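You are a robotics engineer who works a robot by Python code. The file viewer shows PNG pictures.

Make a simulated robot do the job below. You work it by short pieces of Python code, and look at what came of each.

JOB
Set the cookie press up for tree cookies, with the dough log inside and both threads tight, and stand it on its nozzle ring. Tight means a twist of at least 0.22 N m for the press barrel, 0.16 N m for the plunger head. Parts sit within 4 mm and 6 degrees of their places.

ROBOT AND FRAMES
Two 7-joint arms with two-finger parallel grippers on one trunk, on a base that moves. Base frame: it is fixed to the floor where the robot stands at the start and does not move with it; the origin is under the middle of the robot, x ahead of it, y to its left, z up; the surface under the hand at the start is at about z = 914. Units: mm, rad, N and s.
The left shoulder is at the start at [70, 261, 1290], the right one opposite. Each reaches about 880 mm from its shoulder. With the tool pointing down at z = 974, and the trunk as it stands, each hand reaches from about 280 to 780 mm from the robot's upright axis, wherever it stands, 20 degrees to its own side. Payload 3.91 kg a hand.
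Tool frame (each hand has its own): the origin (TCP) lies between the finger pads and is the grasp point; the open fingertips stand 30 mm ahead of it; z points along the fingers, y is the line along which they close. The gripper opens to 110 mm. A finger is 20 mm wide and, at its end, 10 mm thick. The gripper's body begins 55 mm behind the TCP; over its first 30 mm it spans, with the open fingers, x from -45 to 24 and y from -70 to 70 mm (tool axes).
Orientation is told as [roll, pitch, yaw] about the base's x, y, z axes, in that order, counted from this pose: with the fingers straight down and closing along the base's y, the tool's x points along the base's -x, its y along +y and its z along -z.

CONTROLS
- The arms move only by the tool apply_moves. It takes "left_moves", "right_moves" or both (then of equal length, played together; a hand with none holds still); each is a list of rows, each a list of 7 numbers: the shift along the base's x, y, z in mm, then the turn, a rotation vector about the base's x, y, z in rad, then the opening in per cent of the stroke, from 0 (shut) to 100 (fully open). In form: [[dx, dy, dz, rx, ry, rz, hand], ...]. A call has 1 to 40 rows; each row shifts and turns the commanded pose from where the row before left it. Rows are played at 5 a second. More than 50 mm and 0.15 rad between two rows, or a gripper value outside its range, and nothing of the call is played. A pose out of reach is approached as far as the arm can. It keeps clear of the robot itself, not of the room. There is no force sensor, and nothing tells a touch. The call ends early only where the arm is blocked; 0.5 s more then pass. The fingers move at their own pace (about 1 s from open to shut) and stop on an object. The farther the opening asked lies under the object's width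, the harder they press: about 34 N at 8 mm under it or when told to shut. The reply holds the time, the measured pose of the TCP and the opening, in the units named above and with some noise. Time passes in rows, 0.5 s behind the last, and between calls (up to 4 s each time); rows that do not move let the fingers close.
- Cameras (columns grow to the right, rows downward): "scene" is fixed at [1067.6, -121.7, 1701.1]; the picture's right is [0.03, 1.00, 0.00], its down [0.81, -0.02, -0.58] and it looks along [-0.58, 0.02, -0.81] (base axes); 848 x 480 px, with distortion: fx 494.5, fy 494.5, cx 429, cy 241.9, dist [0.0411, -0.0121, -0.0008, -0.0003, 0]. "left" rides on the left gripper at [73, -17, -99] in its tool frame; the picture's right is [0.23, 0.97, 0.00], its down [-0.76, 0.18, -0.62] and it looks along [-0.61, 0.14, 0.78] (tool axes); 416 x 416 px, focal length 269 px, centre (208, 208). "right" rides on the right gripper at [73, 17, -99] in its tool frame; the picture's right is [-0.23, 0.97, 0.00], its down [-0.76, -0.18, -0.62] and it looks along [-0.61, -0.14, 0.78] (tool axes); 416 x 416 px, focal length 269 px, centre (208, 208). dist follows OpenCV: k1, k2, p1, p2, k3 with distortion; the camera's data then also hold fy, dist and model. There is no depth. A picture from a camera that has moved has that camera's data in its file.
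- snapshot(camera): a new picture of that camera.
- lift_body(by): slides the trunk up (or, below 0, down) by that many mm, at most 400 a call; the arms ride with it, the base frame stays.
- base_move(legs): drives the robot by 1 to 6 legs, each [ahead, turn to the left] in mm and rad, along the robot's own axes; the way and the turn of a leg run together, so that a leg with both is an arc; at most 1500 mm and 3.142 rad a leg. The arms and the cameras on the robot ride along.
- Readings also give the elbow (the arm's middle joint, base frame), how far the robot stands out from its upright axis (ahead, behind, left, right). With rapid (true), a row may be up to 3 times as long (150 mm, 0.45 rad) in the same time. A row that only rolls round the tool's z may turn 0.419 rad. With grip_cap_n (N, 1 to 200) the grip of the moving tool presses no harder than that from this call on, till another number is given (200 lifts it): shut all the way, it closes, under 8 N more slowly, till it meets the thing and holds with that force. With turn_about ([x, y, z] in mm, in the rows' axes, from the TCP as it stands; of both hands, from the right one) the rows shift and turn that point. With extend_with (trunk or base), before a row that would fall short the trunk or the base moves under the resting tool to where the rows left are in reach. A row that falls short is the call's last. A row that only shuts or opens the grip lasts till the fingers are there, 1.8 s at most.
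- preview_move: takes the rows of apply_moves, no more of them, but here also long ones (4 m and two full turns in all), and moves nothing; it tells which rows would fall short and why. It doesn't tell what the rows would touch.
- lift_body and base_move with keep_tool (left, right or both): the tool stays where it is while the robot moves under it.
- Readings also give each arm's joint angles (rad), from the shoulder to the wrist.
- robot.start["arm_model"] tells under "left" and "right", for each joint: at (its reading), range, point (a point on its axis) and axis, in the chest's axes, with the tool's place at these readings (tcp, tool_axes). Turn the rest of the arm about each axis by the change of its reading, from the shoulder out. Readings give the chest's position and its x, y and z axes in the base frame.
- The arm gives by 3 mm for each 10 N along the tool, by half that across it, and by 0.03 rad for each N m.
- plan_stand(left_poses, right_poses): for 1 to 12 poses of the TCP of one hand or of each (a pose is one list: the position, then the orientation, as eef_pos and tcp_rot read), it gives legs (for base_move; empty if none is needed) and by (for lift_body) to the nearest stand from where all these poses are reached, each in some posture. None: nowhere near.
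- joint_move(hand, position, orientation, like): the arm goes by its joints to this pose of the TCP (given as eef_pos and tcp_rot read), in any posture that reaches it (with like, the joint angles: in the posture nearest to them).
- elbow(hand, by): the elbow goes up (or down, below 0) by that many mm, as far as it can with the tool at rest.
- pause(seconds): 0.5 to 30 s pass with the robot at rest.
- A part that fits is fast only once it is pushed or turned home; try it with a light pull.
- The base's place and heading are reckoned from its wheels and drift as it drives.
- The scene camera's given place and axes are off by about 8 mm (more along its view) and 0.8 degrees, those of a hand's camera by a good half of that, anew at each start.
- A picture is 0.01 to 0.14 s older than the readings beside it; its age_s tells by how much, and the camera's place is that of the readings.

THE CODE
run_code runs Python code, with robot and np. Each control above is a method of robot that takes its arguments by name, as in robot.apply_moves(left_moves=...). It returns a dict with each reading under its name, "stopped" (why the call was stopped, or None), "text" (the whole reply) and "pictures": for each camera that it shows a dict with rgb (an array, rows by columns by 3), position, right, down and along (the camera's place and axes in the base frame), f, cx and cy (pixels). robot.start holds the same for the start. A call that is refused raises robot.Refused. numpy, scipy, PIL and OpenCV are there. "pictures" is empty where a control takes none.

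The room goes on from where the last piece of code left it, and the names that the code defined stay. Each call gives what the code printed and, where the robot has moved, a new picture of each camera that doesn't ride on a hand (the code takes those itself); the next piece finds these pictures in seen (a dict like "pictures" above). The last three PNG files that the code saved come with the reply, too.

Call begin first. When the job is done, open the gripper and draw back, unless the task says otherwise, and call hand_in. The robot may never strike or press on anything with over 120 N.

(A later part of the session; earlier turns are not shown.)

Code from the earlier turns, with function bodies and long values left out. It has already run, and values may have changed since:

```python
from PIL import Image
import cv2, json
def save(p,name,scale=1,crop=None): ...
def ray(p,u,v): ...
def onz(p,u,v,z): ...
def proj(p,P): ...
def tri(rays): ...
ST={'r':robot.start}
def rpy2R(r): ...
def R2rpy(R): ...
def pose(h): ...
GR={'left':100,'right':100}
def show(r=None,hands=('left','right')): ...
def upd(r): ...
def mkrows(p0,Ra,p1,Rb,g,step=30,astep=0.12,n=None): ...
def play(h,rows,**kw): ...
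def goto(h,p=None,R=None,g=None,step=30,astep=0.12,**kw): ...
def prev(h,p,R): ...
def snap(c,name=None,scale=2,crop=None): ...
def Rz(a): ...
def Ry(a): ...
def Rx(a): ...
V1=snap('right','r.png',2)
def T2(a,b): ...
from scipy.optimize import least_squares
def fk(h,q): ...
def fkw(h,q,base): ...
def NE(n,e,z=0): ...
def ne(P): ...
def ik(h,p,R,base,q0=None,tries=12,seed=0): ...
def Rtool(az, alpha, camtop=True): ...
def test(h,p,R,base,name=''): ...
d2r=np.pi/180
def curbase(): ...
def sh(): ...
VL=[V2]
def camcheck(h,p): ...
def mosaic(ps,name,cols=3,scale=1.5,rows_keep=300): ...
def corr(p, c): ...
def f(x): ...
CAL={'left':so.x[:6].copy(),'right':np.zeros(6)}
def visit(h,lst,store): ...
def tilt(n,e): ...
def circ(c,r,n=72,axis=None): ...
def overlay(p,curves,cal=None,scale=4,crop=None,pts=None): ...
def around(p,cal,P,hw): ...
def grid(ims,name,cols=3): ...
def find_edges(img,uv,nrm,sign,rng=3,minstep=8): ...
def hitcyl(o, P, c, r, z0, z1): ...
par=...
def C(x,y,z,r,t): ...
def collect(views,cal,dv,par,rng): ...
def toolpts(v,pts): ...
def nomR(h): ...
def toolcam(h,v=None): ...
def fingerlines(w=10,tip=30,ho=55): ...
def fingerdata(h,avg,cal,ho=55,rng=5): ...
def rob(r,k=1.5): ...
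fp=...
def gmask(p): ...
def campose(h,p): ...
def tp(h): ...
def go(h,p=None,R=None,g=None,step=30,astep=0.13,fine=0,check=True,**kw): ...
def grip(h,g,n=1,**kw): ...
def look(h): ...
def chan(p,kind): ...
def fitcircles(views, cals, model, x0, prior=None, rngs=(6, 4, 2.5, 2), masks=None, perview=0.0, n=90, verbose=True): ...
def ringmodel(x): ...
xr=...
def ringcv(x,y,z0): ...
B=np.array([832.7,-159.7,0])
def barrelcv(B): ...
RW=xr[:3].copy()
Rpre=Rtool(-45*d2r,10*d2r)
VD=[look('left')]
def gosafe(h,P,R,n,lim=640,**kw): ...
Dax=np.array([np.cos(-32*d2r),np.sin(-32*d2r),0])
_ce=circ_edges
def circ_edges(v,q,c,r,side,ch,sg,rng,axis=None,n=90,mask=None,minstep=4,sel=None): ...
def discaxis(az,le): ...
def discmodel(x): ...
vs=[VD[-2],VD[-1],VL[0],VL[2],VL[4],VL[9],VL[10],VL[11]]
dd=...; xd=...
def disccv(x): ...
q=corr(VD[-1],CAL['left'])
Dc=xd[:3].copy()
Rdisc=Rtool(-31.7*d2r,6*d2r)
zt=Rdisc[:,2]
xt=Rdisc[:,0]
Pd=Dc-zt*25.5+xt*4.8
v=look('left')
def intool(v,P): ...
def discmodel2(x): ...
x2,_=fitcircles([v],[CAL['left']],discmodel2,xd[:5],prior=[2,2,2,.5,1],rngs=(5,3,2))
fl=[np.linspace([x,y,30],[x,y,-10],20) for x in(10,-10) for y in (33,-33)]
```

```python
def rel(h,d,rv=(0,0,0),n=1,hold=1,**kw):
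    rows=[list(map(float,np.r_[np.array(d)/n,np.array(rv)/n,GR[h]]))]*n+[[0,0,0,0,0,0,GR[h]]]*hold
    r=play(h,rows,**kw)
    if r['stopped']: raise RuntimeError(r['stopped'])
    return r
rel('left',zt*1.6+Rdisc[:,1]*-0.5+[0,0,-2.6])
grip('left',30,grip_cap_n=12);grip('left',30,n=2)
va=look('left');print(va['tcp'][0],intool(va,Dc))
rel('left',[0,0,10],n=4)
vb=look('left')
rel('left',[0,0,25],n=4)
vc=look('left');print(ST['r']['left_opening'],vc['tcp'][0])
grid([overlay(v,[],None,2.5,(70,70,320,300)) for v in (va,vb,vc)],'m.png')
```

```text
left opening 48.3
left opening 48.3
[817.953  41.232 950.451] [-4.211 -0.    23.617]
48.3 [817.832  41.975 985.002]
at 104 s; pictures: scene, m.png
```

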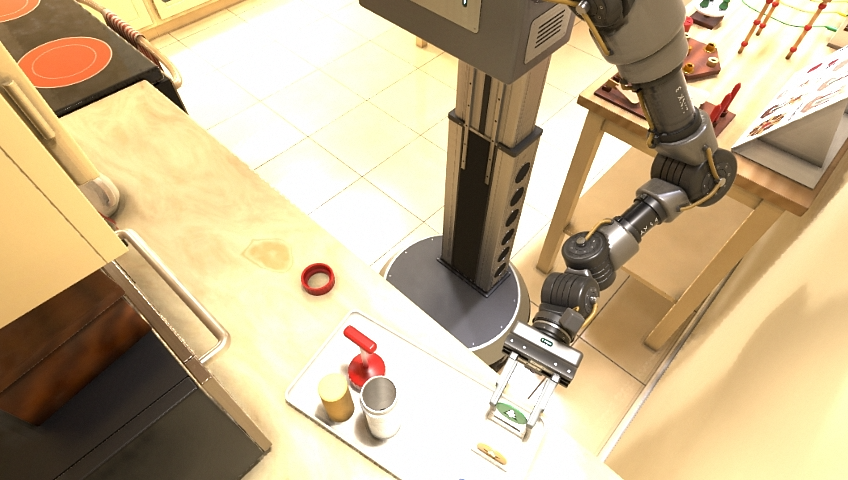

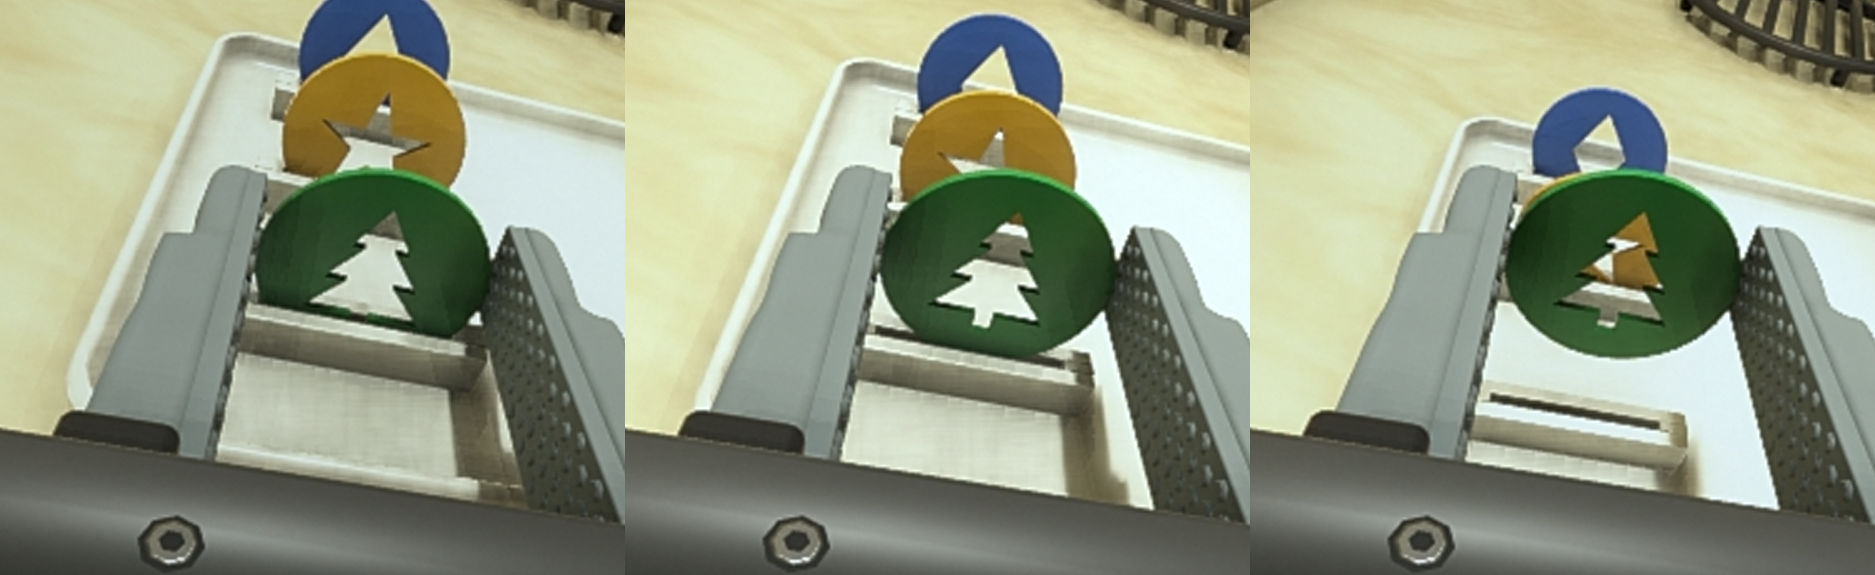

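```python
gosafe('left',NE(600,560,1090),Rtool(-32*d2r,12*d2r),3,lim=630)
gosafe('left',NE(680,430,1170),Rpre,3,lim=630)
v=look('left')
def discT(x):
    a=np.array([np.sin(x[3]*d2r),np.sin(x[4]*d2r),1.]);a/=np.linalg.norm(a);c=np.array(x[:3])
    sel=lambda P,nr:np.abs(nr[:,1])<0.93
    return [(c+a*1,24.45,'f+','GR',1,a,sel),(c-a*1,24.45,'f-','GR',1,a,sel)]
def fitdisc(v,x0):
    tc=toolcam('left',v);x,_=fitcircles([tc],[CAL['left']],discT,x0,prior=[3,.5,3,6,2],rngs=(5,3,2,2));return x,tc
xdt,tc=fitdisc(v,[-4.5,0,24.5,6,0])
Image.fromarray(overlay(tc,[circ(m[0],m[1],axis=m[5]) for m in discT(xdt)],CAL['left'],5,(70,70,350,270))).save('m.png')
```

```text
left at [ 817.9   20.6 1020.7] ne [ 569.  588. 1021.] err [-0.8 -0.5  0.7] [-5.7 -6.3  0.5] open 48.3 q [-0.43  0.58 -0.13  1.97  0.47 -0.23 -2.66] elb [  90.  593. 1103.]
   out left 541.0
left at [ 819.3    1.8 1054.5] ne [ 583.  575. 1055.] err [-0.2  1.5 -0.5] [3.9 6.1 2.9] open 48.3 q [-0.39  0.6  -0.13  2.09  0.45 -0.42 -2.7 ] elb [ 101.  598. 1104.]
   out left 549.0
left at [ 821.7  -21.4 1091. ] ne [ 601.  560. 1091.] err [ 1.2 -0.9  1. ] [-4.2 -4.5  2.4] open 48.3 q [-0.31  0.6  -0.13  2.18  0.43 -0.59 -2.74] elb [ 127.  601. 1096.]
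   out left 549.0
left at [ 808.3  -71.4 1117.9] ne [ 627.  515. 1118.] err [-1.7 -0.7  0.5] [4.9 6.5 1.6] open 48.3 q [-0.2   0.57 -0.19  2.23  0.39 -0.7  -2.78] elb [ 160.  589. 1083.]
   out left 537.0
left at [ 800.7 -119.7 1143.5] ne [ 655.  475. 1144.] err [ 2.5  0.4 -0.2] [ 1.3 -5.  -0.7] open 48.3 q [-0.07  0.53 -0.26  2.24  0.34 -0.76 -2.81] elb [ 202.  575. 1074.]
   out left 522.0
left at [ 784.2 -169.1 1170. ] ne [ 678.  429. 1170.] err [-2.3  0.3 -0. ] [-2.1  4.5 -2.6] open 48.3 q [ 0.06  0.48 -0.32  2.24  0.27 -0.85 -2.81] elb [ 244.  559. 1069.]
   out left 502.0
fit [-6.5   0.36 25.88  7.11  0.44] n 66 med px 0.09
at 110 s; pictures: scene, m.png
```

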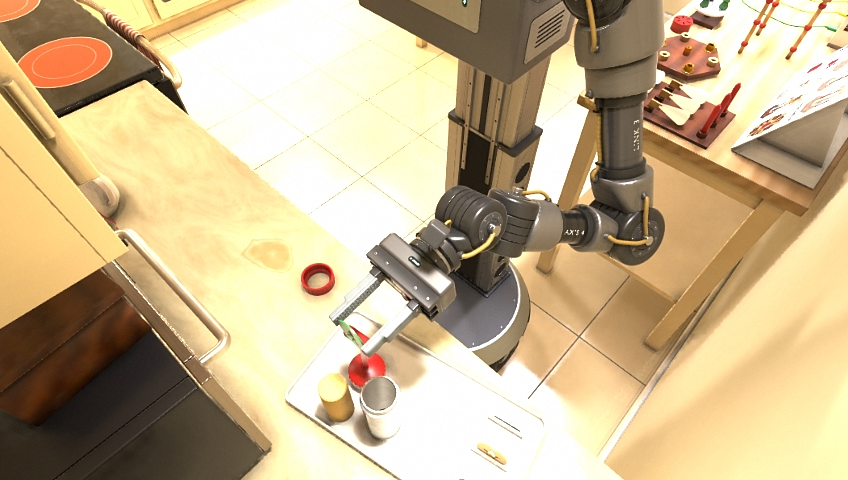

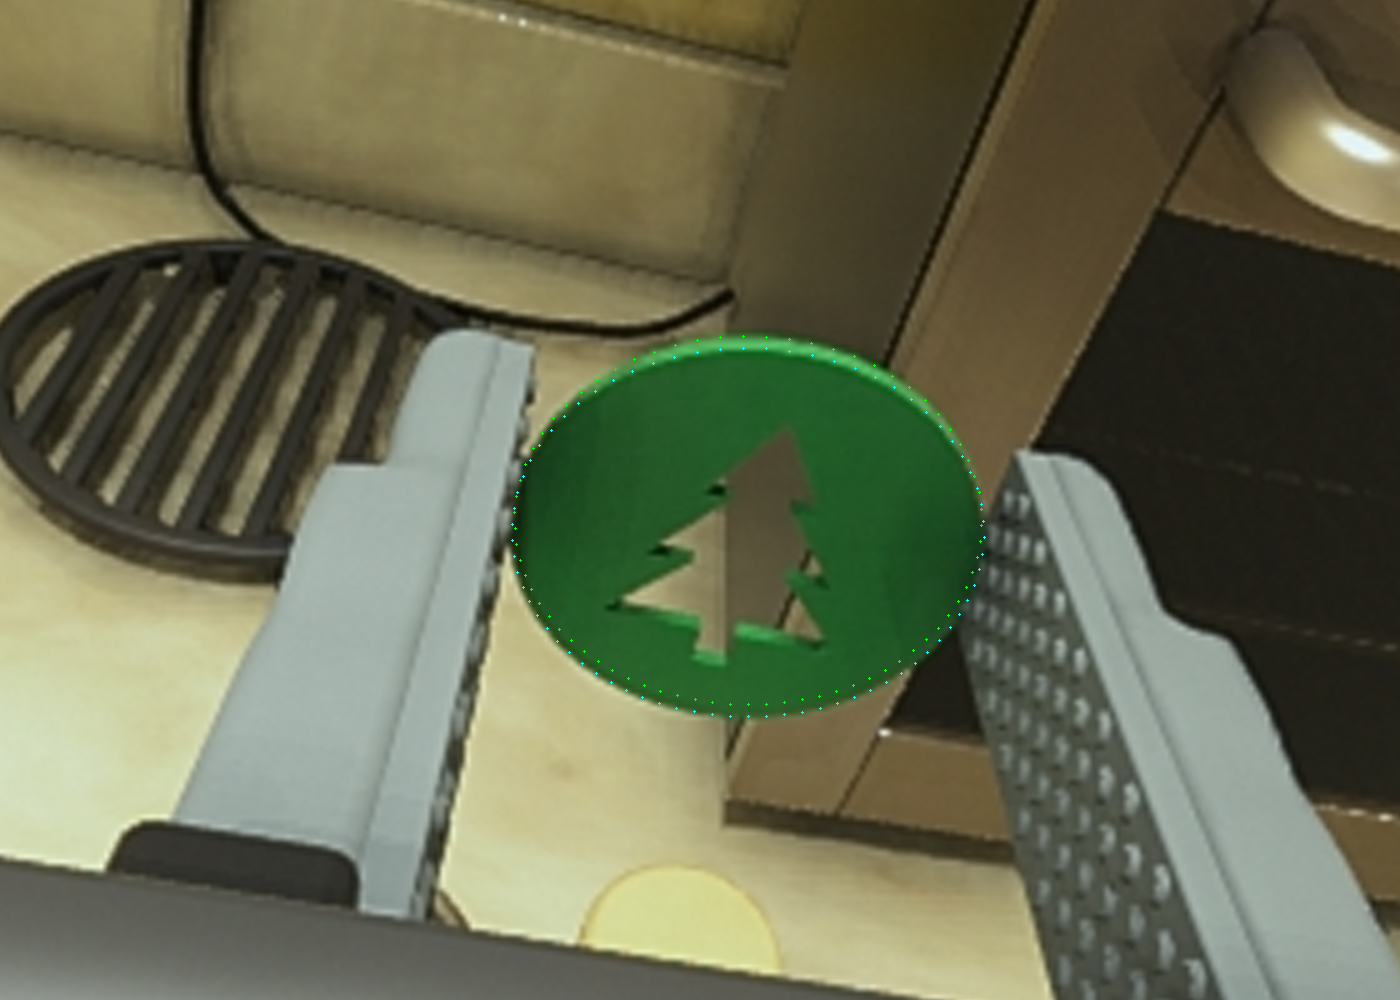

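```python
Pv=NE(640,300,1170);Rv=Rtool(-60*d2r,84*d2r)
q0=np.array(ST['r']['left_joint angles']);base=curbase()
q1=ik('left',Pv,Rv,base,q0=[2.018,0.243,-2.047,1.967,-1.077,0.264,0.171],tries=1)[0];print(q1)
for t in np.linspace(0,1,7):
    P,R,pts=fkw('left',q0+(q1-q0)*t,base);print(np.round(ne(P)),np.round(ne(pts[3])),np.round(ne(pts[5])))
r=upd(robot.joint_move(hand='left',position=list(map(float,Pv)),orientation=list(map(float,R2rpy(Rv))),like=list(map(float,q1))))
sh()
v=look('left');xdt,tc=fitdisc(v,xdt);save(v,'a.png',2)
for zc in (1290,1200):
  for az in (-20,0,15):
    Rh=Rtool(az*d2r,22*d2r);Ph=RW+[0,0,25]-22*np.array([np.cos(az*d2r),np.sin(az*d2r),0])
    test('right',Ph,Rh,base[:3]+(zc,),'hold %d %d'%(az,zc))
```

```text
[ 1.953  0.376 -2.068  1.922 -1.088  0.119 -0.349]
[ 677.  429. 1169.] [ 243.  559. 1068.] [ 490.  431. 1202.]
[ 700.  263. 1243.] [ 344.  548. 1092.] [ 530.  346. 1239.]
[ 660.  126. 1277.] [ 432.  537. 1146.] [ 543.  275. 1269.]
[ 602.   53. 1252.] [ 500.  528. 1224.] [ 548.  232. 1285.]
[ 574.   63. 1190.] [ 542.  521. 1319.] [ 560.  223. 1293.]
[ 595.  155. 1146.] [ 554.  515. 1422.] [ 588.  249. 1311.]
[ 640.  300. 1170.] [ 535.  511. 1526.] [ 621.  305. 1359.]
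left ne [ 639.3  301.1 1170.1] xyz [667.2, -232.9, 1170.1] rpy [0.001, 0.102, 2.094] open 48.3 q [1.941, 0.386, -2.044, 1.923, -1.11, 0.117, -0.354] elb [ 536.  514. 1520.]
right ne [ 570.9 -163.5 1351.6] xyz [293.0, -516.6, 1351.6] rpy [0.004, -0.006, -0.759] open 110.2 q [2.475, 0.716, -2.112, 2.103, -1.325, 0.607, 2.85] elb [ 409. -357. 1632.]
stopped None t 114.2 chest [186.2, 1.1, 1405.1] out [601.0, 284.0, 450.0, 567.0]
fit [-7.17  0.54 26.81  7.15  0.94] n 66 med px 0.17
hold -20 1290 right 
     [-0.03 -0.09 -0.85  1.97  0.61 -0.73  2.8 ] elb [214. -72. 915.]
     [ 0.74  0.13 -1.91  1.9   1.47 -1.03 -3.  ] elb [ 454. -146. 1004.]
hold 0 1290 right 
     [ 0.76  0.42 -1.67  1.99  0.48 -0.81 -2.42] elb [ 453. -252. 1029.]
hold 15 1290 right 
     [ 0.69  0.5  -1.37  1.95 -0.07 -0.52 -2.28] elb [ 435. -281. 1028.]
hold -20 1200 right 
     [ 1.18  0.17 -1.68  2.16 -0.76 -1.63 -0.87] elb [ 554. -158. 1051.]
     [ 0.11 -0.2  -0.96  2.15  1.07 -0.95  2.36] elb [260. -27. 839.]
hold 0 1200 right 
     [ 0.84  0.43 -1.49  2.19  0.19 -1.04 -2.26] elb [ 476. -255.  965.]
     [ 0.44  0.29 -0.94  2.19 -0.21 -1.04 -2.44] elb [ 381. -211.  873.]
hold 15 1200 right 
     [ 0.71  0.47 -1.08  2.13 -0.47 -0.7  -2.05] elb [ 449. -271.  945.]
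at 114 s; pictures: scene, a.png
```

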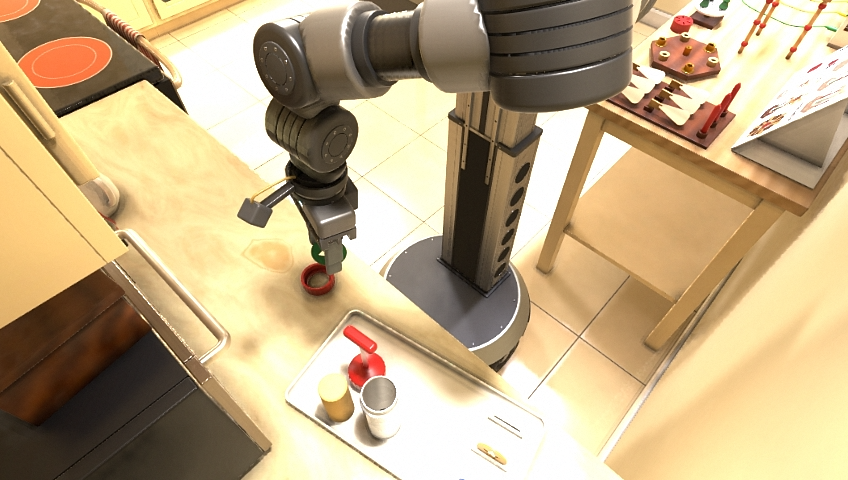

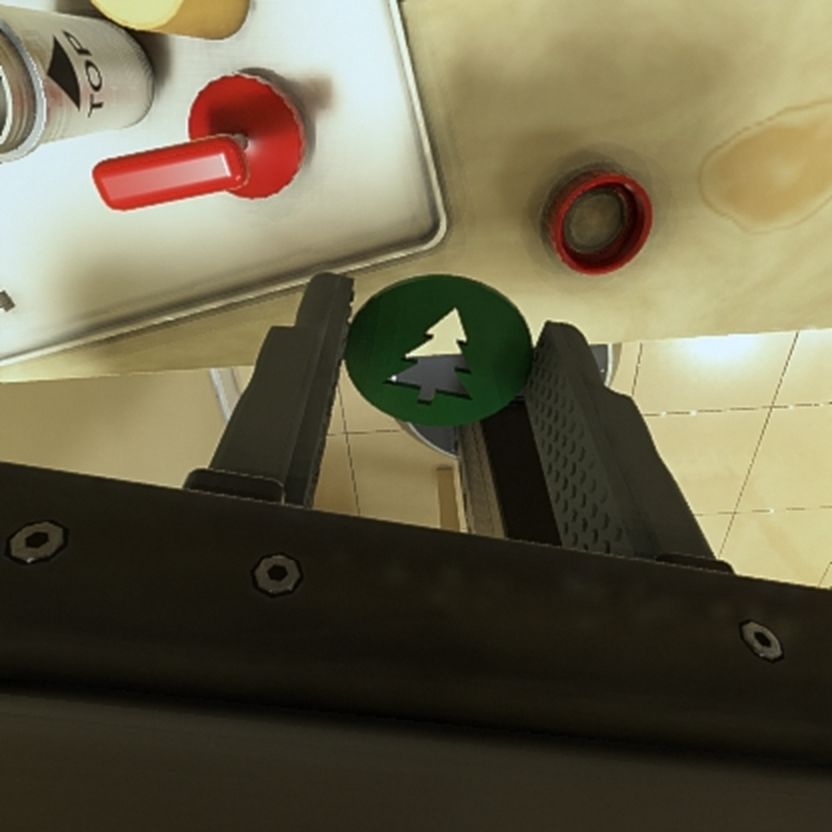

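```python
go('left',NE(620,330,1240),Rv)
r=upd(robot.lift_body(by=-85));sh()
base=curbase()
AZ=5*d2r;HD=np.array([np.cos(AZ),np.sin(AZ),0])
Rh=Rtool(AZ,22*d2r);Ph=RW+[0,0,25]-22*HD
Pp=Ph-HD*90+[0,0,130]
q0=np.array(ST['r']['right_joint angles'])
test('right',Pp,Rh,base)
q1=ik('right',Pp,Rh,base,q0=[0.76,0.45,-1.6,2.1,0.3,-0.8,-2.4],tries=1)[0];print(q1)
for t in np.linspace(0,1,9):
    P,R,pts=fkw('right',q0+(q1-q0)*t,base);print(np.round(ne(P)),np.round(ne(pts[3])),np.round(ne(pts[5])))
```

```text
left at [ 671.6 -199.5 1238.3] ne [ 619.  328. 1238.] err [-2.  -0.8 -1.7] [-0.6 -6.8 -2.3] open 48.3 q [ 2.1   0.48 -2.01  2.04 -1.17  0.23 -0.33] elb [ 500.  546. 1568.]
left ne [ 617.2  328.3 1153.5] xyz [670.5, -198.0, 1153.5] rpy [-0.008, 0.11, 2.09] open 48.3 q [2.1, 0.48, -2.007, 2.044, -1.171, 0.229, -0.332] elb [ 501.  549. 1486.]
right ne [ 570.9 -163.3 1268.4] xyz [293.1, -516.4, 1268.4] rpy [0.004, -0.007, -0.756] open 110.2 q [2.475, 0.716, -2.11, 2.103, -1.326, 0.606, 2.852] elb [ 409. -356. 1548.]
stopped None t 117.0 chest [184.1, -0.2, 1320.5] out [577.0, 284.0, 484.0, 567.0]
 right 
     [ 0.4   0.53 -0.85  2.44 -0.51 -0.97 -2.12] elb [ 359. -298. 1016.]
[ 0.467  0.578 -0.98   2.439 -0.351 -0.976 -2.165]
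[ 571. -164. 1268.] [ 410. -354. 1549.] [ 569. -164. 1458.]
[ 588. -103. 1205.] [ 462. -347. 1498.] [ 580. -126. 1393.]
[ 585.  -35. 1151.] [ 501. -339. 1436.] [ 576.  -92. 1332.]
[ 569.   32. 1115.] [ 524. -333. 1365.] [ 559.  -63. 1279.]
[ 549.   89. 1098.] [ 529. -327. 1289.] [ 535.  -41. 1236.]
[ 535.  128. 1096.] [ 516. -322. 1214.] [ 508.  -26. 1203.]
[ 532.  145. 1098.] [ 484. -318. 1143.] [ 480.  -19. 1178.]
[ 537.  137. 1092.] [ 436. -315. 1082.] [ 453.  -20. 1158.]
[ 542.  105. 1069.] [ 374. -312. 1033.] [ 427.  -29. 1140.]
at 117 s; pictures: scene
```

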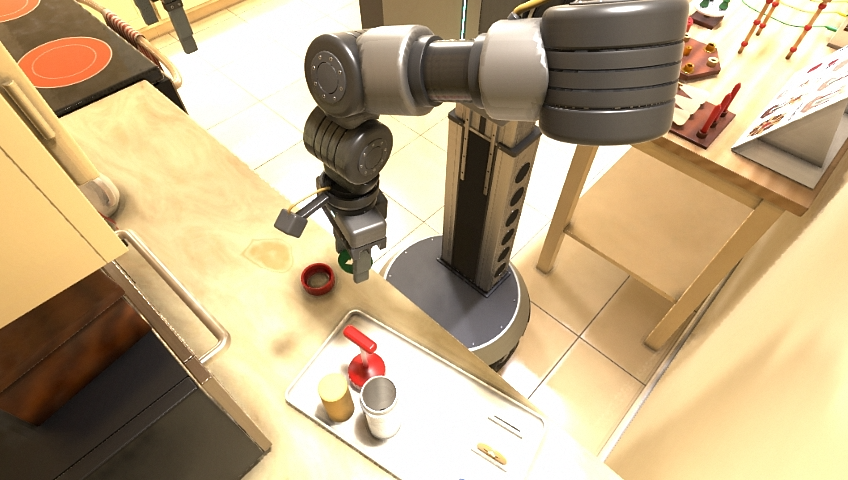

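```python
r=upd(robot.joint_move(hand='right',position=list(map(float,Pp)),orientation=list(map(float,R2rpy(Rh))),like=list(map(float,q1))))
sh()
VRR=[look('right')];save(VRR[0],'a.png',2)
```

```text
left ne [ 618.   328.7 1153.8] xyz [671.3, -198.3, 1153.8] rpy [-0.008, 0.11, 2.09] open 48.3 q [2.1, 0.478, -2.007, 2.042, -1.171, 0.23, -0.332] elb [ 502.  548. 1484.]
right ne [ 540.9  105.3 1069. ] xyz [459.8, -303.7, 1069.0] rpy [-0.005, 1.189, -3.055] open 110.2 q [0.744, 0.667, -1.438, 2.438, 0.119, -0.977, -2.281] elb [ 428. -336. 1090.]
stopped None t 122.8 chest [184.4, -0.7, 1320.2] out [578.0, 284.0, 483.0, 539.0]
at 123 s; pictures: scene, a.png
```

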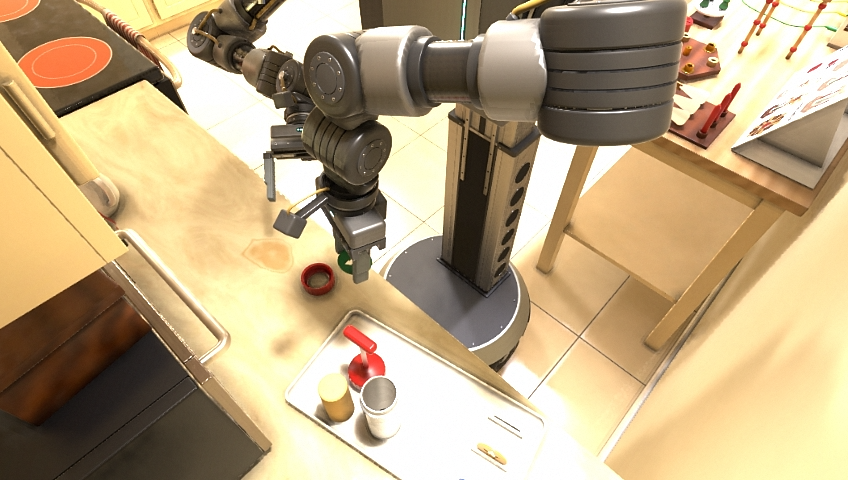

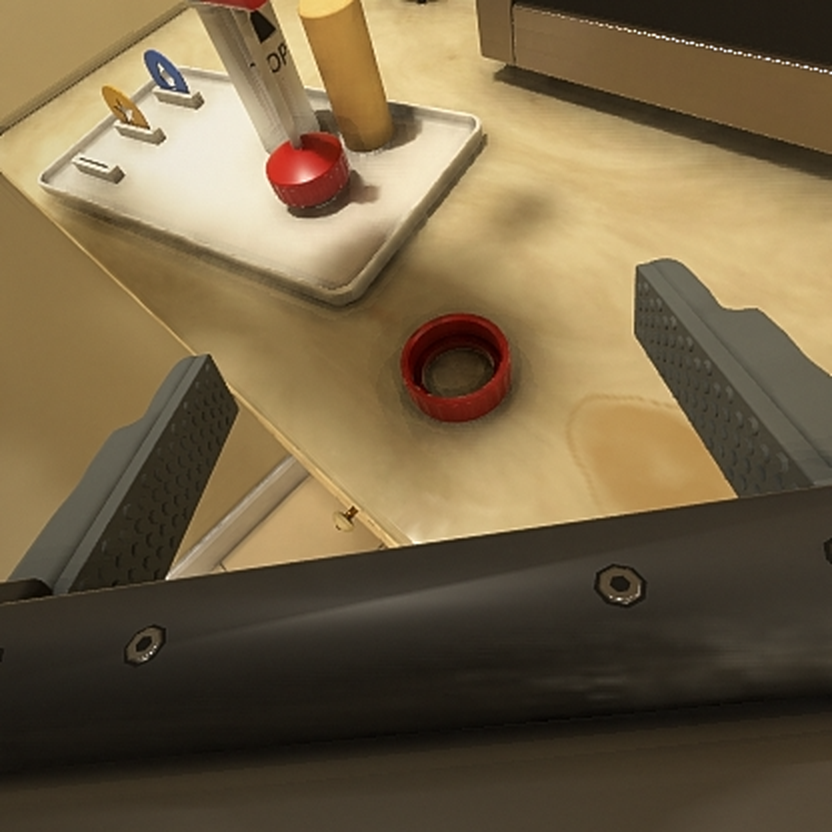

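```python
side=np.array([-np.sin(AZ),np.cos(AZ),0])
for P,R in [(Ph-HD*40+[0,0,90]-side*40,Rtool(20*d2r,30*d2r)),(Ph-HD*70+[0,0,50]+side*30,Rtool(0*d2r,15*d2r)),(Ph-HD*20+[0,0,45],Rh),(Ph-HD*60+[0,0,20],Rh)]:
    go('right',P,R);VRR.append(look('right'))
avgR=np.mean([v['rgb'].astype(float) for v in VRR+[V1]],0)
calR=np.zeros(6)
def fingerdata2(h,avg,cal,fp,rng):
    q=corr(toolcam(h),cal);out=[]
    for Ln in fingerlines(*fp):
        uv=proj(q,Ln);t=uv[-1]-uv[0];n=np.array([t[1],-t[0]])/np.linalg.norm(t)
        inward=proj(q,Ln.mean(0)*[1,0.8,1])[0]-uv.mean(0);n*=np.sign(n@inward);nr=np.tile(n,(len(uv),1))
        e,ok=find_edges(avg.mean(2),uv,nr,1,rng,3);out.append((e,nr,ok))
    return out
# start from the four fingertip corners and the ring centre
cor=np.array([[fp[0],-fp[2],fp[1]],[-fp[0],-fp[2],fp[1]],[fp[0],fp[2],fp[1]],[-fp[0],fp[2],fp[1]]])
cpx=np.array([[208,354],[238,410],[637,264],[635,331]])/2-0.25
def f0(c): return np.r_[(proj(corr(toolcam('right'),c),cor)-cpx).ravel(),(proj(corr(VRR[0],c),RW+[0,0,21])[0]-np.array([455,358])/2),c[:3]/6,c[3:]/0.008]
calR=least_squares(f0,calR).x;print(calR,f0(calR))
MR=np.zeros((416,416),np.uint8)
for poly in ([(0,295),(55,213),(72,205),(88,180),(104,175),(121,205),(84,292)],[(0,300),(416,240),(416,416),(0,416)],[(316,130),(338,127),(360,152),(378,152),(416,185),(416,245),(368,250),(316,167)]):
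    cv2.fillPoly(MR,[np.array(poly)],1)
MR=cv2.dilate(MR,np.ones((9,9),np.uint8))
M=ringmodel(xr)[:2]+[([par['dx'],par['dy'],par['dz']],par['Dr'],1,'B',0)]
dR=np.zeros((len(VRR),3))
for rng in (5,3,2,2):
    FDR=fingerdata2('right',avgR,calR,fp,rng);D=[]
    def qq(i,c,d): q=corr(VRR[i],c);q['position']=q['position']+d[i];return q
    for i,v in enumerate(VRR):
        for m in M[:2]:
            idx,e,nr=circ_edges(v,qq(i,calR,dR),np.array(m[0]),m[1],m[2],m[3],m[4],rng,None,90,MR);D.append((i,m,idx,e,nr))
    def ff(y):
        c=y[:6];d=y[6:].reshape(-1,3);res=[((proj(qq(i,c,d),circ(m[0],m[1],90)[idx])-e)*nr).sum(1)/0.8 for i,m,idx,e,nr in D if len(idx)]
        q=corr(toolcam('right'),c)
        for Ln,(e,nr,ok) in zip(fingerlines(*fp),FDR): res.append(((proj(q,Ln)-e)*nr).sum(1)[ok]/0.4)
        return np.r_[rob(np.concatenate(res)),d.ravel()/0.6,c[:3]/6,c[3:]/0.008]
    so=least_squares(ff,np.r_[calR,dR.ravel()],x_scale='jac');calR=so.x[:6];dR=so.x[6:].reshape(-1,3)
    print(calR*[1,1,1,1000,1000,1000],np.median(np.abs(so.fun)))
print(dR);CAL['right']=calR.copy()
allcv=ringcv(*RW)[:2]+[circ([par['dx'],par['dy'],par['dz']],par['Dr']),circ([par['cx'],par['cy'],par['cz']],par['Cr'])]+barrelcv(B)
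grid([overlay(v,allcv,calR,2.2,(0,0,416,300)) for v in VRR[1:]],'m.png',2)
```

```text
right at [ 512.6 -341.6 1029.7] ne [ 605.  115. 1030.] err [-1.  -1.6  0.5] [ 3.1  2.3 -7.9] open 110.2 q [ 1.12  0.66 -1.61  2.12 -0.29 -0.51 -1.84] elb [ 497. -334. 1179.]
right at [ 478.7 -272.3  989.3] ne [532. 141. 989.] err [1.1 0.5 0.1] [-5.7 -3.1  6.9] open 110.2 q [ 0.43  0.5  -1.52  2.2   0.67 -0.67 -2.88] elb [ 354. -278. 1006.]
right at [ 529.5 -297.   985.4] ne [586. 159. 985.] err [-0.5  1.4  1.2] [ 1.9 -0.2 -0.4] open 110.2 q [ 0.7   0.51 -1.52  2.08  0.26 -0.76 -2.4 ] elb [ 430. -283. 1056.]
right at [ 489.3 -301.8  957.6] ne [561. 127. 958.] err [-0.9  0.  -1.7] [ 2.5 -1.1 -1.5] open 110.2 q [ 0.6   0.59 -1.54  2.11  0.36 -0.68 -2.51] elb [ 399. -310. 1047.]
[-0.335 -0.007  5.771  0.014 -0.001 -0.001] [-0.107 -0.155  0.494  0.417 -0.284 -0.71   0.103  1.36  -0.285 -1.677 -0.056 -0.001  0.962  1.695 -0.146 -0.087]
[-0.758  0.19   4.915 12.582  2.826 -5.867] 0.14134079303190544
[-0.755  0.214  4.914 12.719  2.796 -5.782] 0.13315015037623257
[-0.745  0.212  4.916 12.71   2.735 -5.772] 0.13435592526611342
[-0.745  0.212  4.916 12.709  2.735 -5.772] 0.134200167953663
[[ 0.241 -0.329  0.688]
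 [ 0.271 -0.361 -0.214]
 [-0.083  1.039 -0.157]
 [-0.508 -0.569 -0.595]
 [ 1.104 -0.577  0.582]]
at 128 s; pictures: scene, m.png
```

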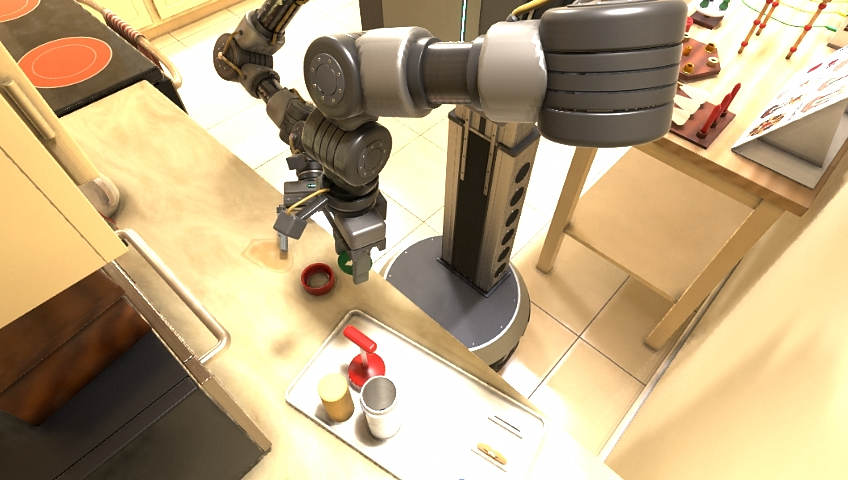

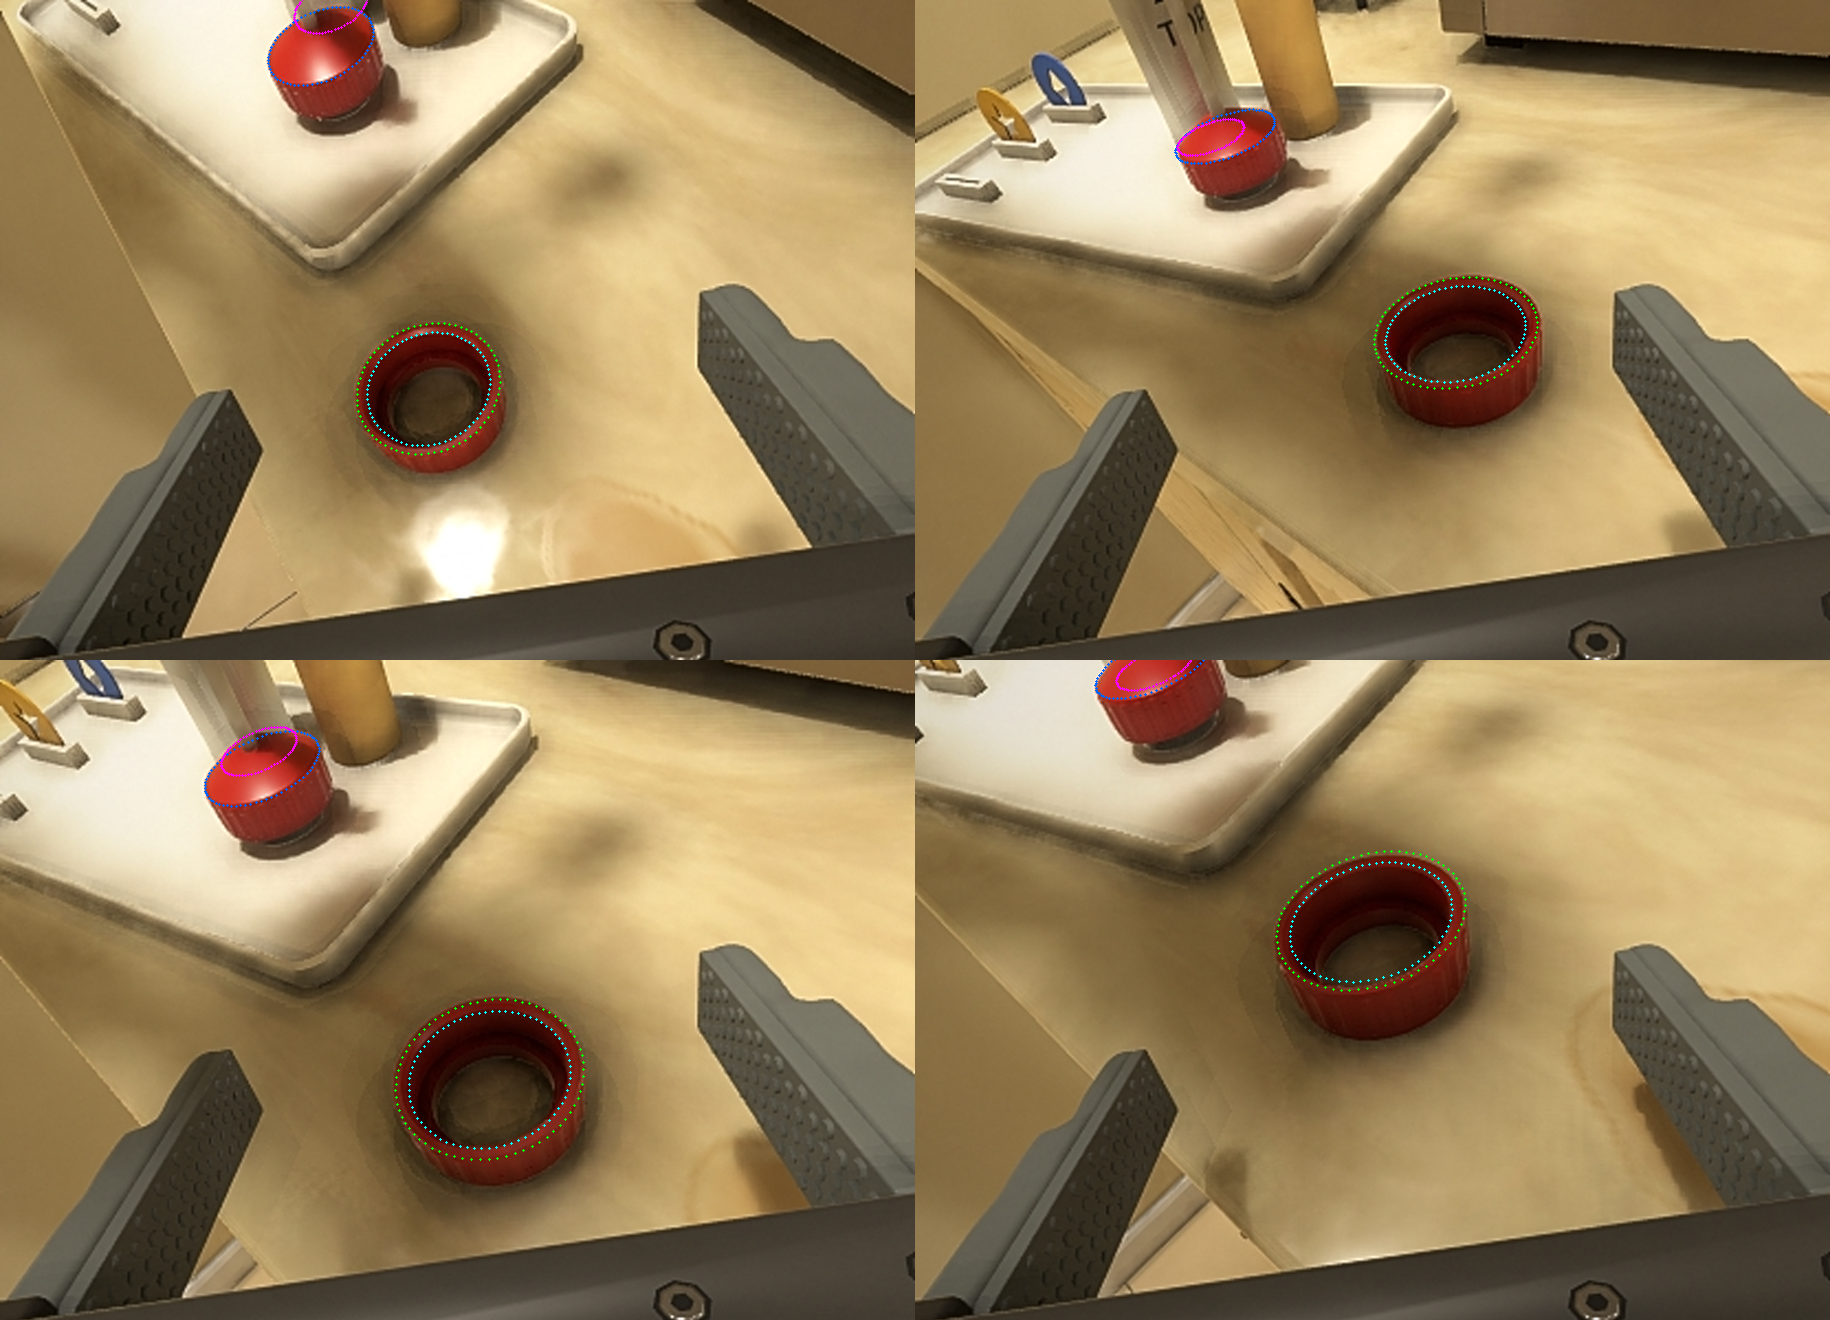

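```python
Rl=Rtool(AZ,97*d2r)
cd=np.array([-6.0,0.3,25.3])
def placeT(R,target,c): return np.array(target)-R@c
go('left',placeT(Rl,RW+[0,0,170],cd),Rl)
go('left',placeT(Rl,RW+[0,0,50],cd),Rl,step=20)
def both(): 
    return look('left'),look('right')
def ring_only(x): return ringmodel(np.r_[x[:3],xr[3:]])[:2]
def discW(x):
    a=np.array([np.sin(x[3]*d2r),np.sin(x[4]*d2r),1.]);a/=np.linalg.norm(a);c=np.array(x[:3])
    sel=lambda P,nr:np.abs(nr@side)<0.85
    return [(c+a*1.1,x[5],'f+','GR',1,a,sel),(c-a*1.1,x[5],'f-','GR',1,a,sel)]
def shiftcam(v,cal,d): q=corr(v,cal);q['position']=q['position']+d;return q
def measure_disc(vl,vr,x0,sell=None):
    # tie both cameras to the ring, then fit the disc
    qs=[]
    for v,h in((vl,'left'),(vr,'right')):
        x,_=fitcircles([v],[CAL[h]],ring_only,RW,prior=[.8,.8,.5],rngs=(3,2,2),verbose=False);print(h,'ring seen at',np.round(x-RW,2))
        qs.append(shiftcam(v,CAL[h],RW-x))
    x,_=fitcircles(qs,[np.zeros(6)]*2,discW,x0,prior=[3,3,3,5,5,.4],rngs=(5,3,2,2))
    print('disc - ring',np.round(x[:3]-RW,2),'tilt',np.round(x[3:5],1),'R',x[5]);return x,qs
vl,vr=both();Pt,Rt=vl['tcp']
xw,qs=measure_disc(vl,vr,np.r_[Pt+Rt@cd,0,0,24.3])
print('disc in tool',intool(vl,xw[:3]))
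grid([overlay(q,ringcv(*RW)[:2]+[circ(m[0],m[1],axis=m[5]) for m in discW(xw)],None,4,around(q,np.zeros(6),RW+[0,0,35],110)) for q in qs],'m.png',2)
```

```text
left at [ 580.  -294.9 1109.5] ne [ 620.  196. 1110.] err [-0.8 -1.3  0.9] [-3.5 -1.4 -0.2] open 48.3 q [ 1.88  0.19 -1.85  1.75 -1.2   0.34  0.85] elb [ 560.  440. 1425.]
left at [ 580.1 -293.   988. ] ne [619. 197. 988.] err [-0.7  0.6 -0.6] [-2.8 -0.7  7.1] open 48.3 q [ 1.66  0.17 -1.97  1.67 -1.09  0.13  0.78] elb [ 576.  430. 1339.]
left ring seen at [-0.72 -0.1  -0.2 ]
right ring seen at [-0.96  0.56 -0.94]
fit [ 571.5  -293.96  963.24   -0.55    0.05   24.4 ] n 116 med px 0.18
disc - ring [-0.33  0.72 49.02] tilt [-0.5  0. ] R 24.403350225335622
disc in tool [-5.588  0.036 25.676]
at 132 s; pictures: scene, m.png
```

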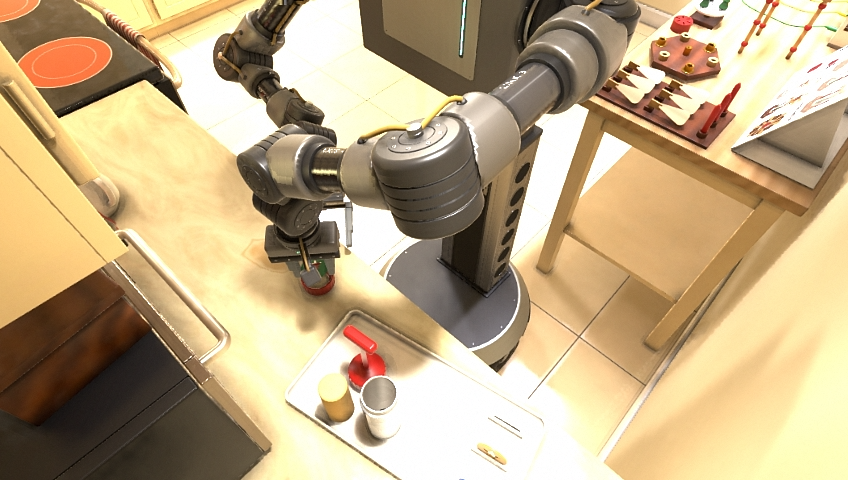

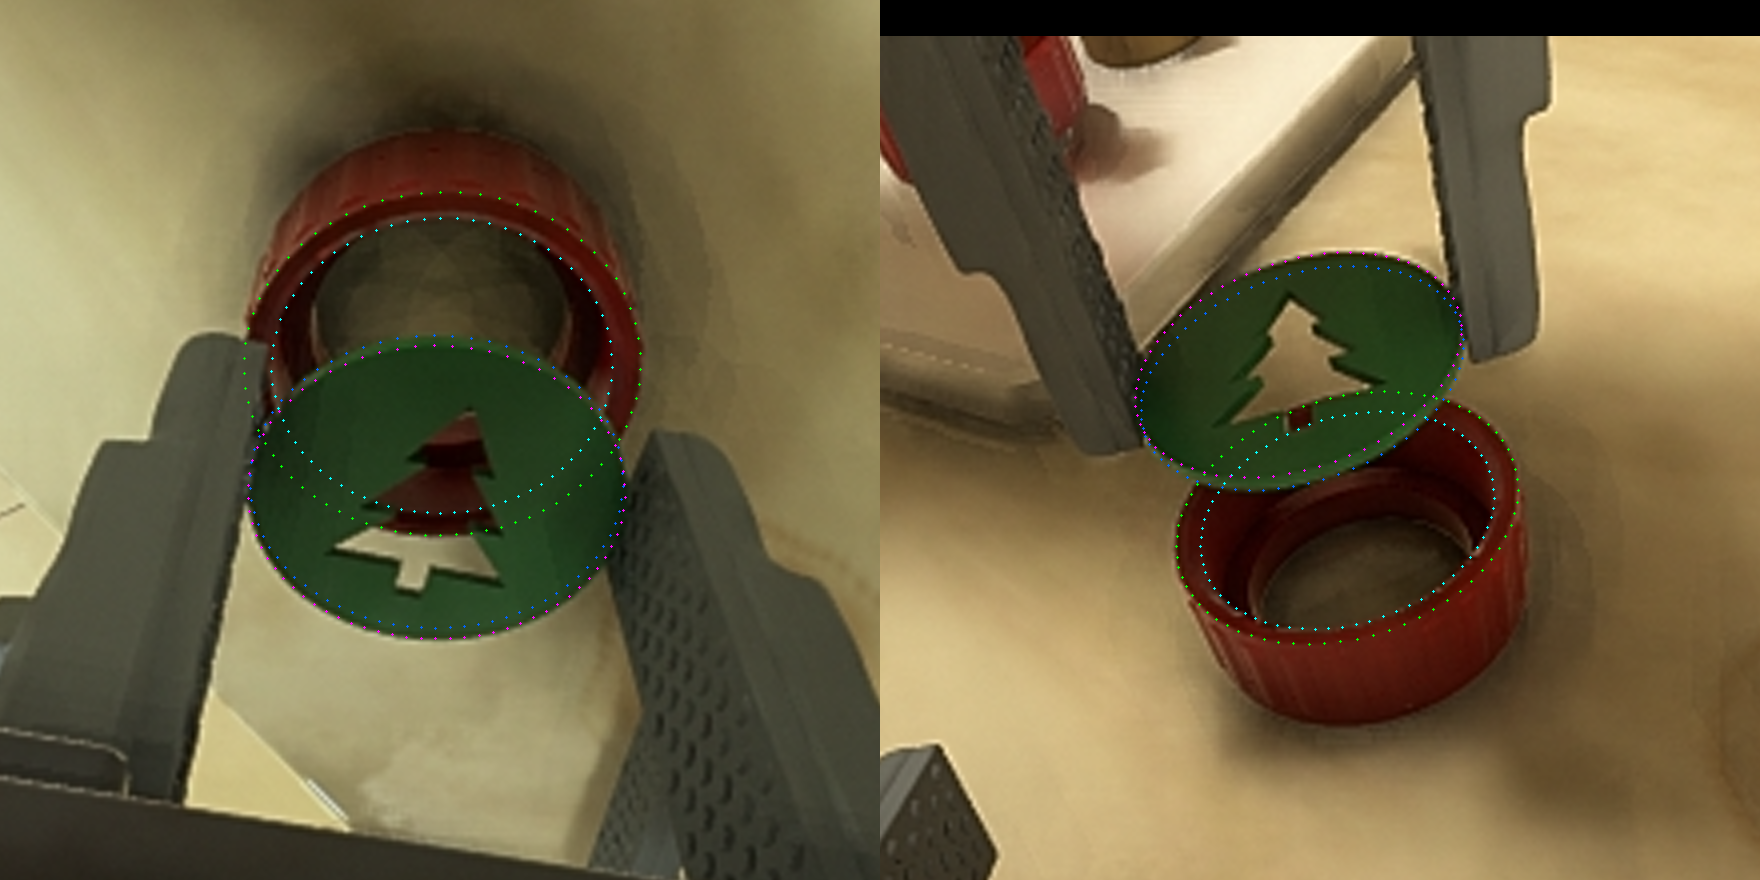

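```python
rel('left',[0.3,-0.7,-20.5],n=5)
for it in range(4):
    vl,vr=both();Pt,Rt=vl['tcp']
    xw,qs=measure_disc(vl,vr,np.r_[Pt+Rt@np.array([-5.8,0.1,25.7]),0,0,24.4])
    d=RW+[0,0,27.6]-xw[:3]
    if np.abs(d[:2]).max()<0.35 and abs(d[2])<0.7: break
    if it<3: rel('left',d*0.9,hold=2)
grid([overlay(q,ringcv(*RW)[:2]+[circ(m[0],m[1],axis=m[5]) for m in discW(xw)],None,5,around(q,np.zeros(6),RW+[0,0,25],90)) for q in qs],'m.png',2)
```

```text
left ring seen at [ 0.36 -0.36 -0.11]
right ring seen at [-1.14  0.4  -0.42]
fit [ 571.74 -294.26  942.24   -0.56    0.8    24.3 ] n 116 med px 0.14
disc - ring [-0.1   0.42 28.01] tilt [-0.6  0.8] R 24.29643632361208
left ring seen at [ 0.33 -0.43  0.05]
right ring seen at [-1.23  0.5  -0.36]
fit [ 571.69 -294.35  942.25   -0.54    0.78   24.28] n 116 med px 0.14
disc - ring [-0.15  0.33 28.02] tilt [-0.5  0.8] R 24.282554744079892
at 134 s; pictures: scene, m.png
```

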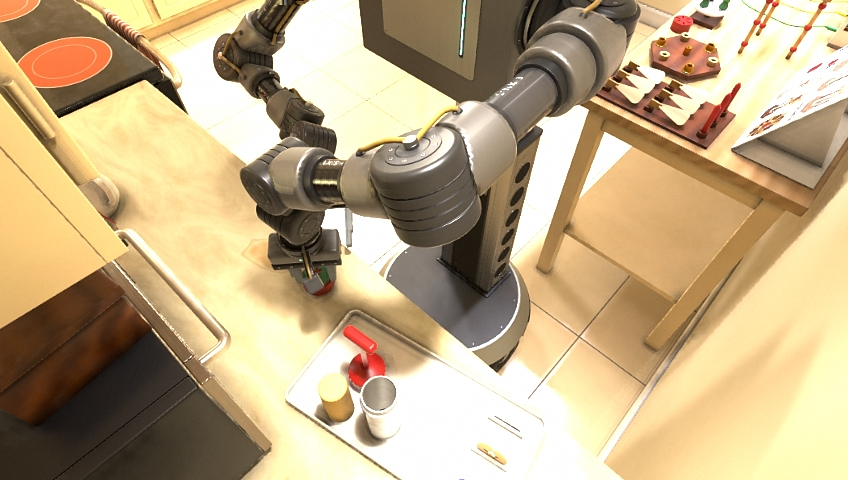

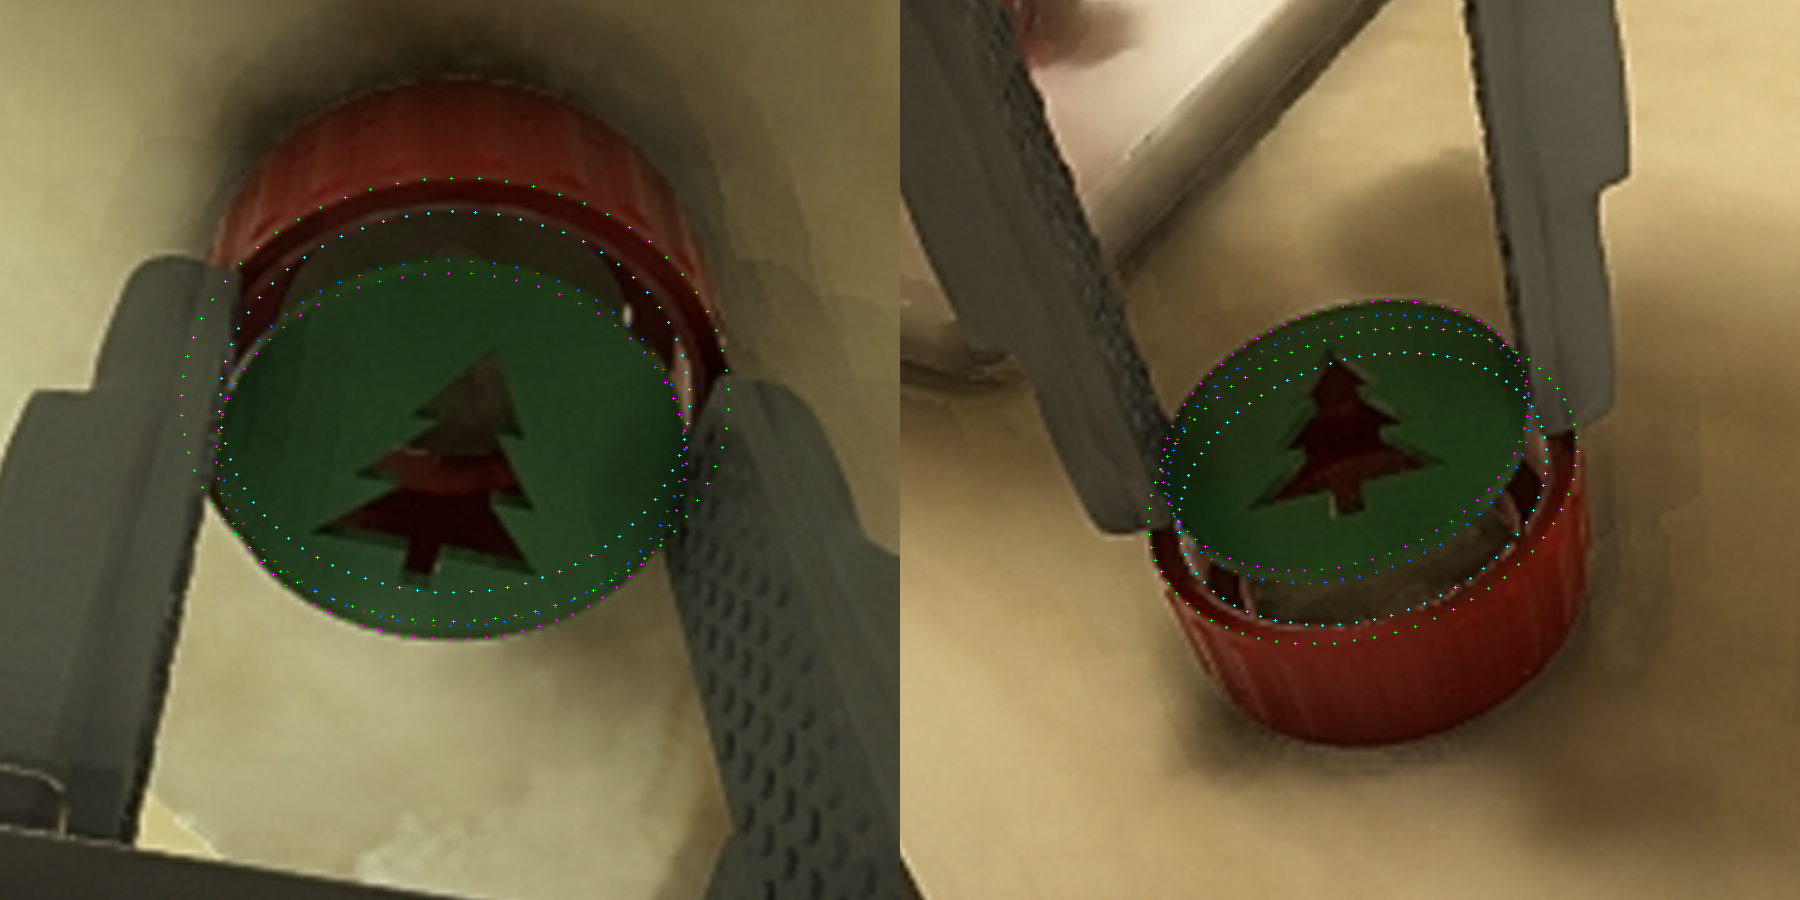

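```python
grip('left',50);grip('left',50,n=2)
vl,vr=both()
rel('left',[0,0,40],n=4)
vl2,vr2=both()
grid([overlay(v,[],None,5,around(v,CAL[h],RW+[0,0,15],70)) for v,h in((vl,'left'),(vr,'right'),(vl2,'left'),(vr2,'right'))],'m.png',2)
```

```text
left opening 55.2
left opening 55.2
at 137 s; pictures: scene, m.png
```

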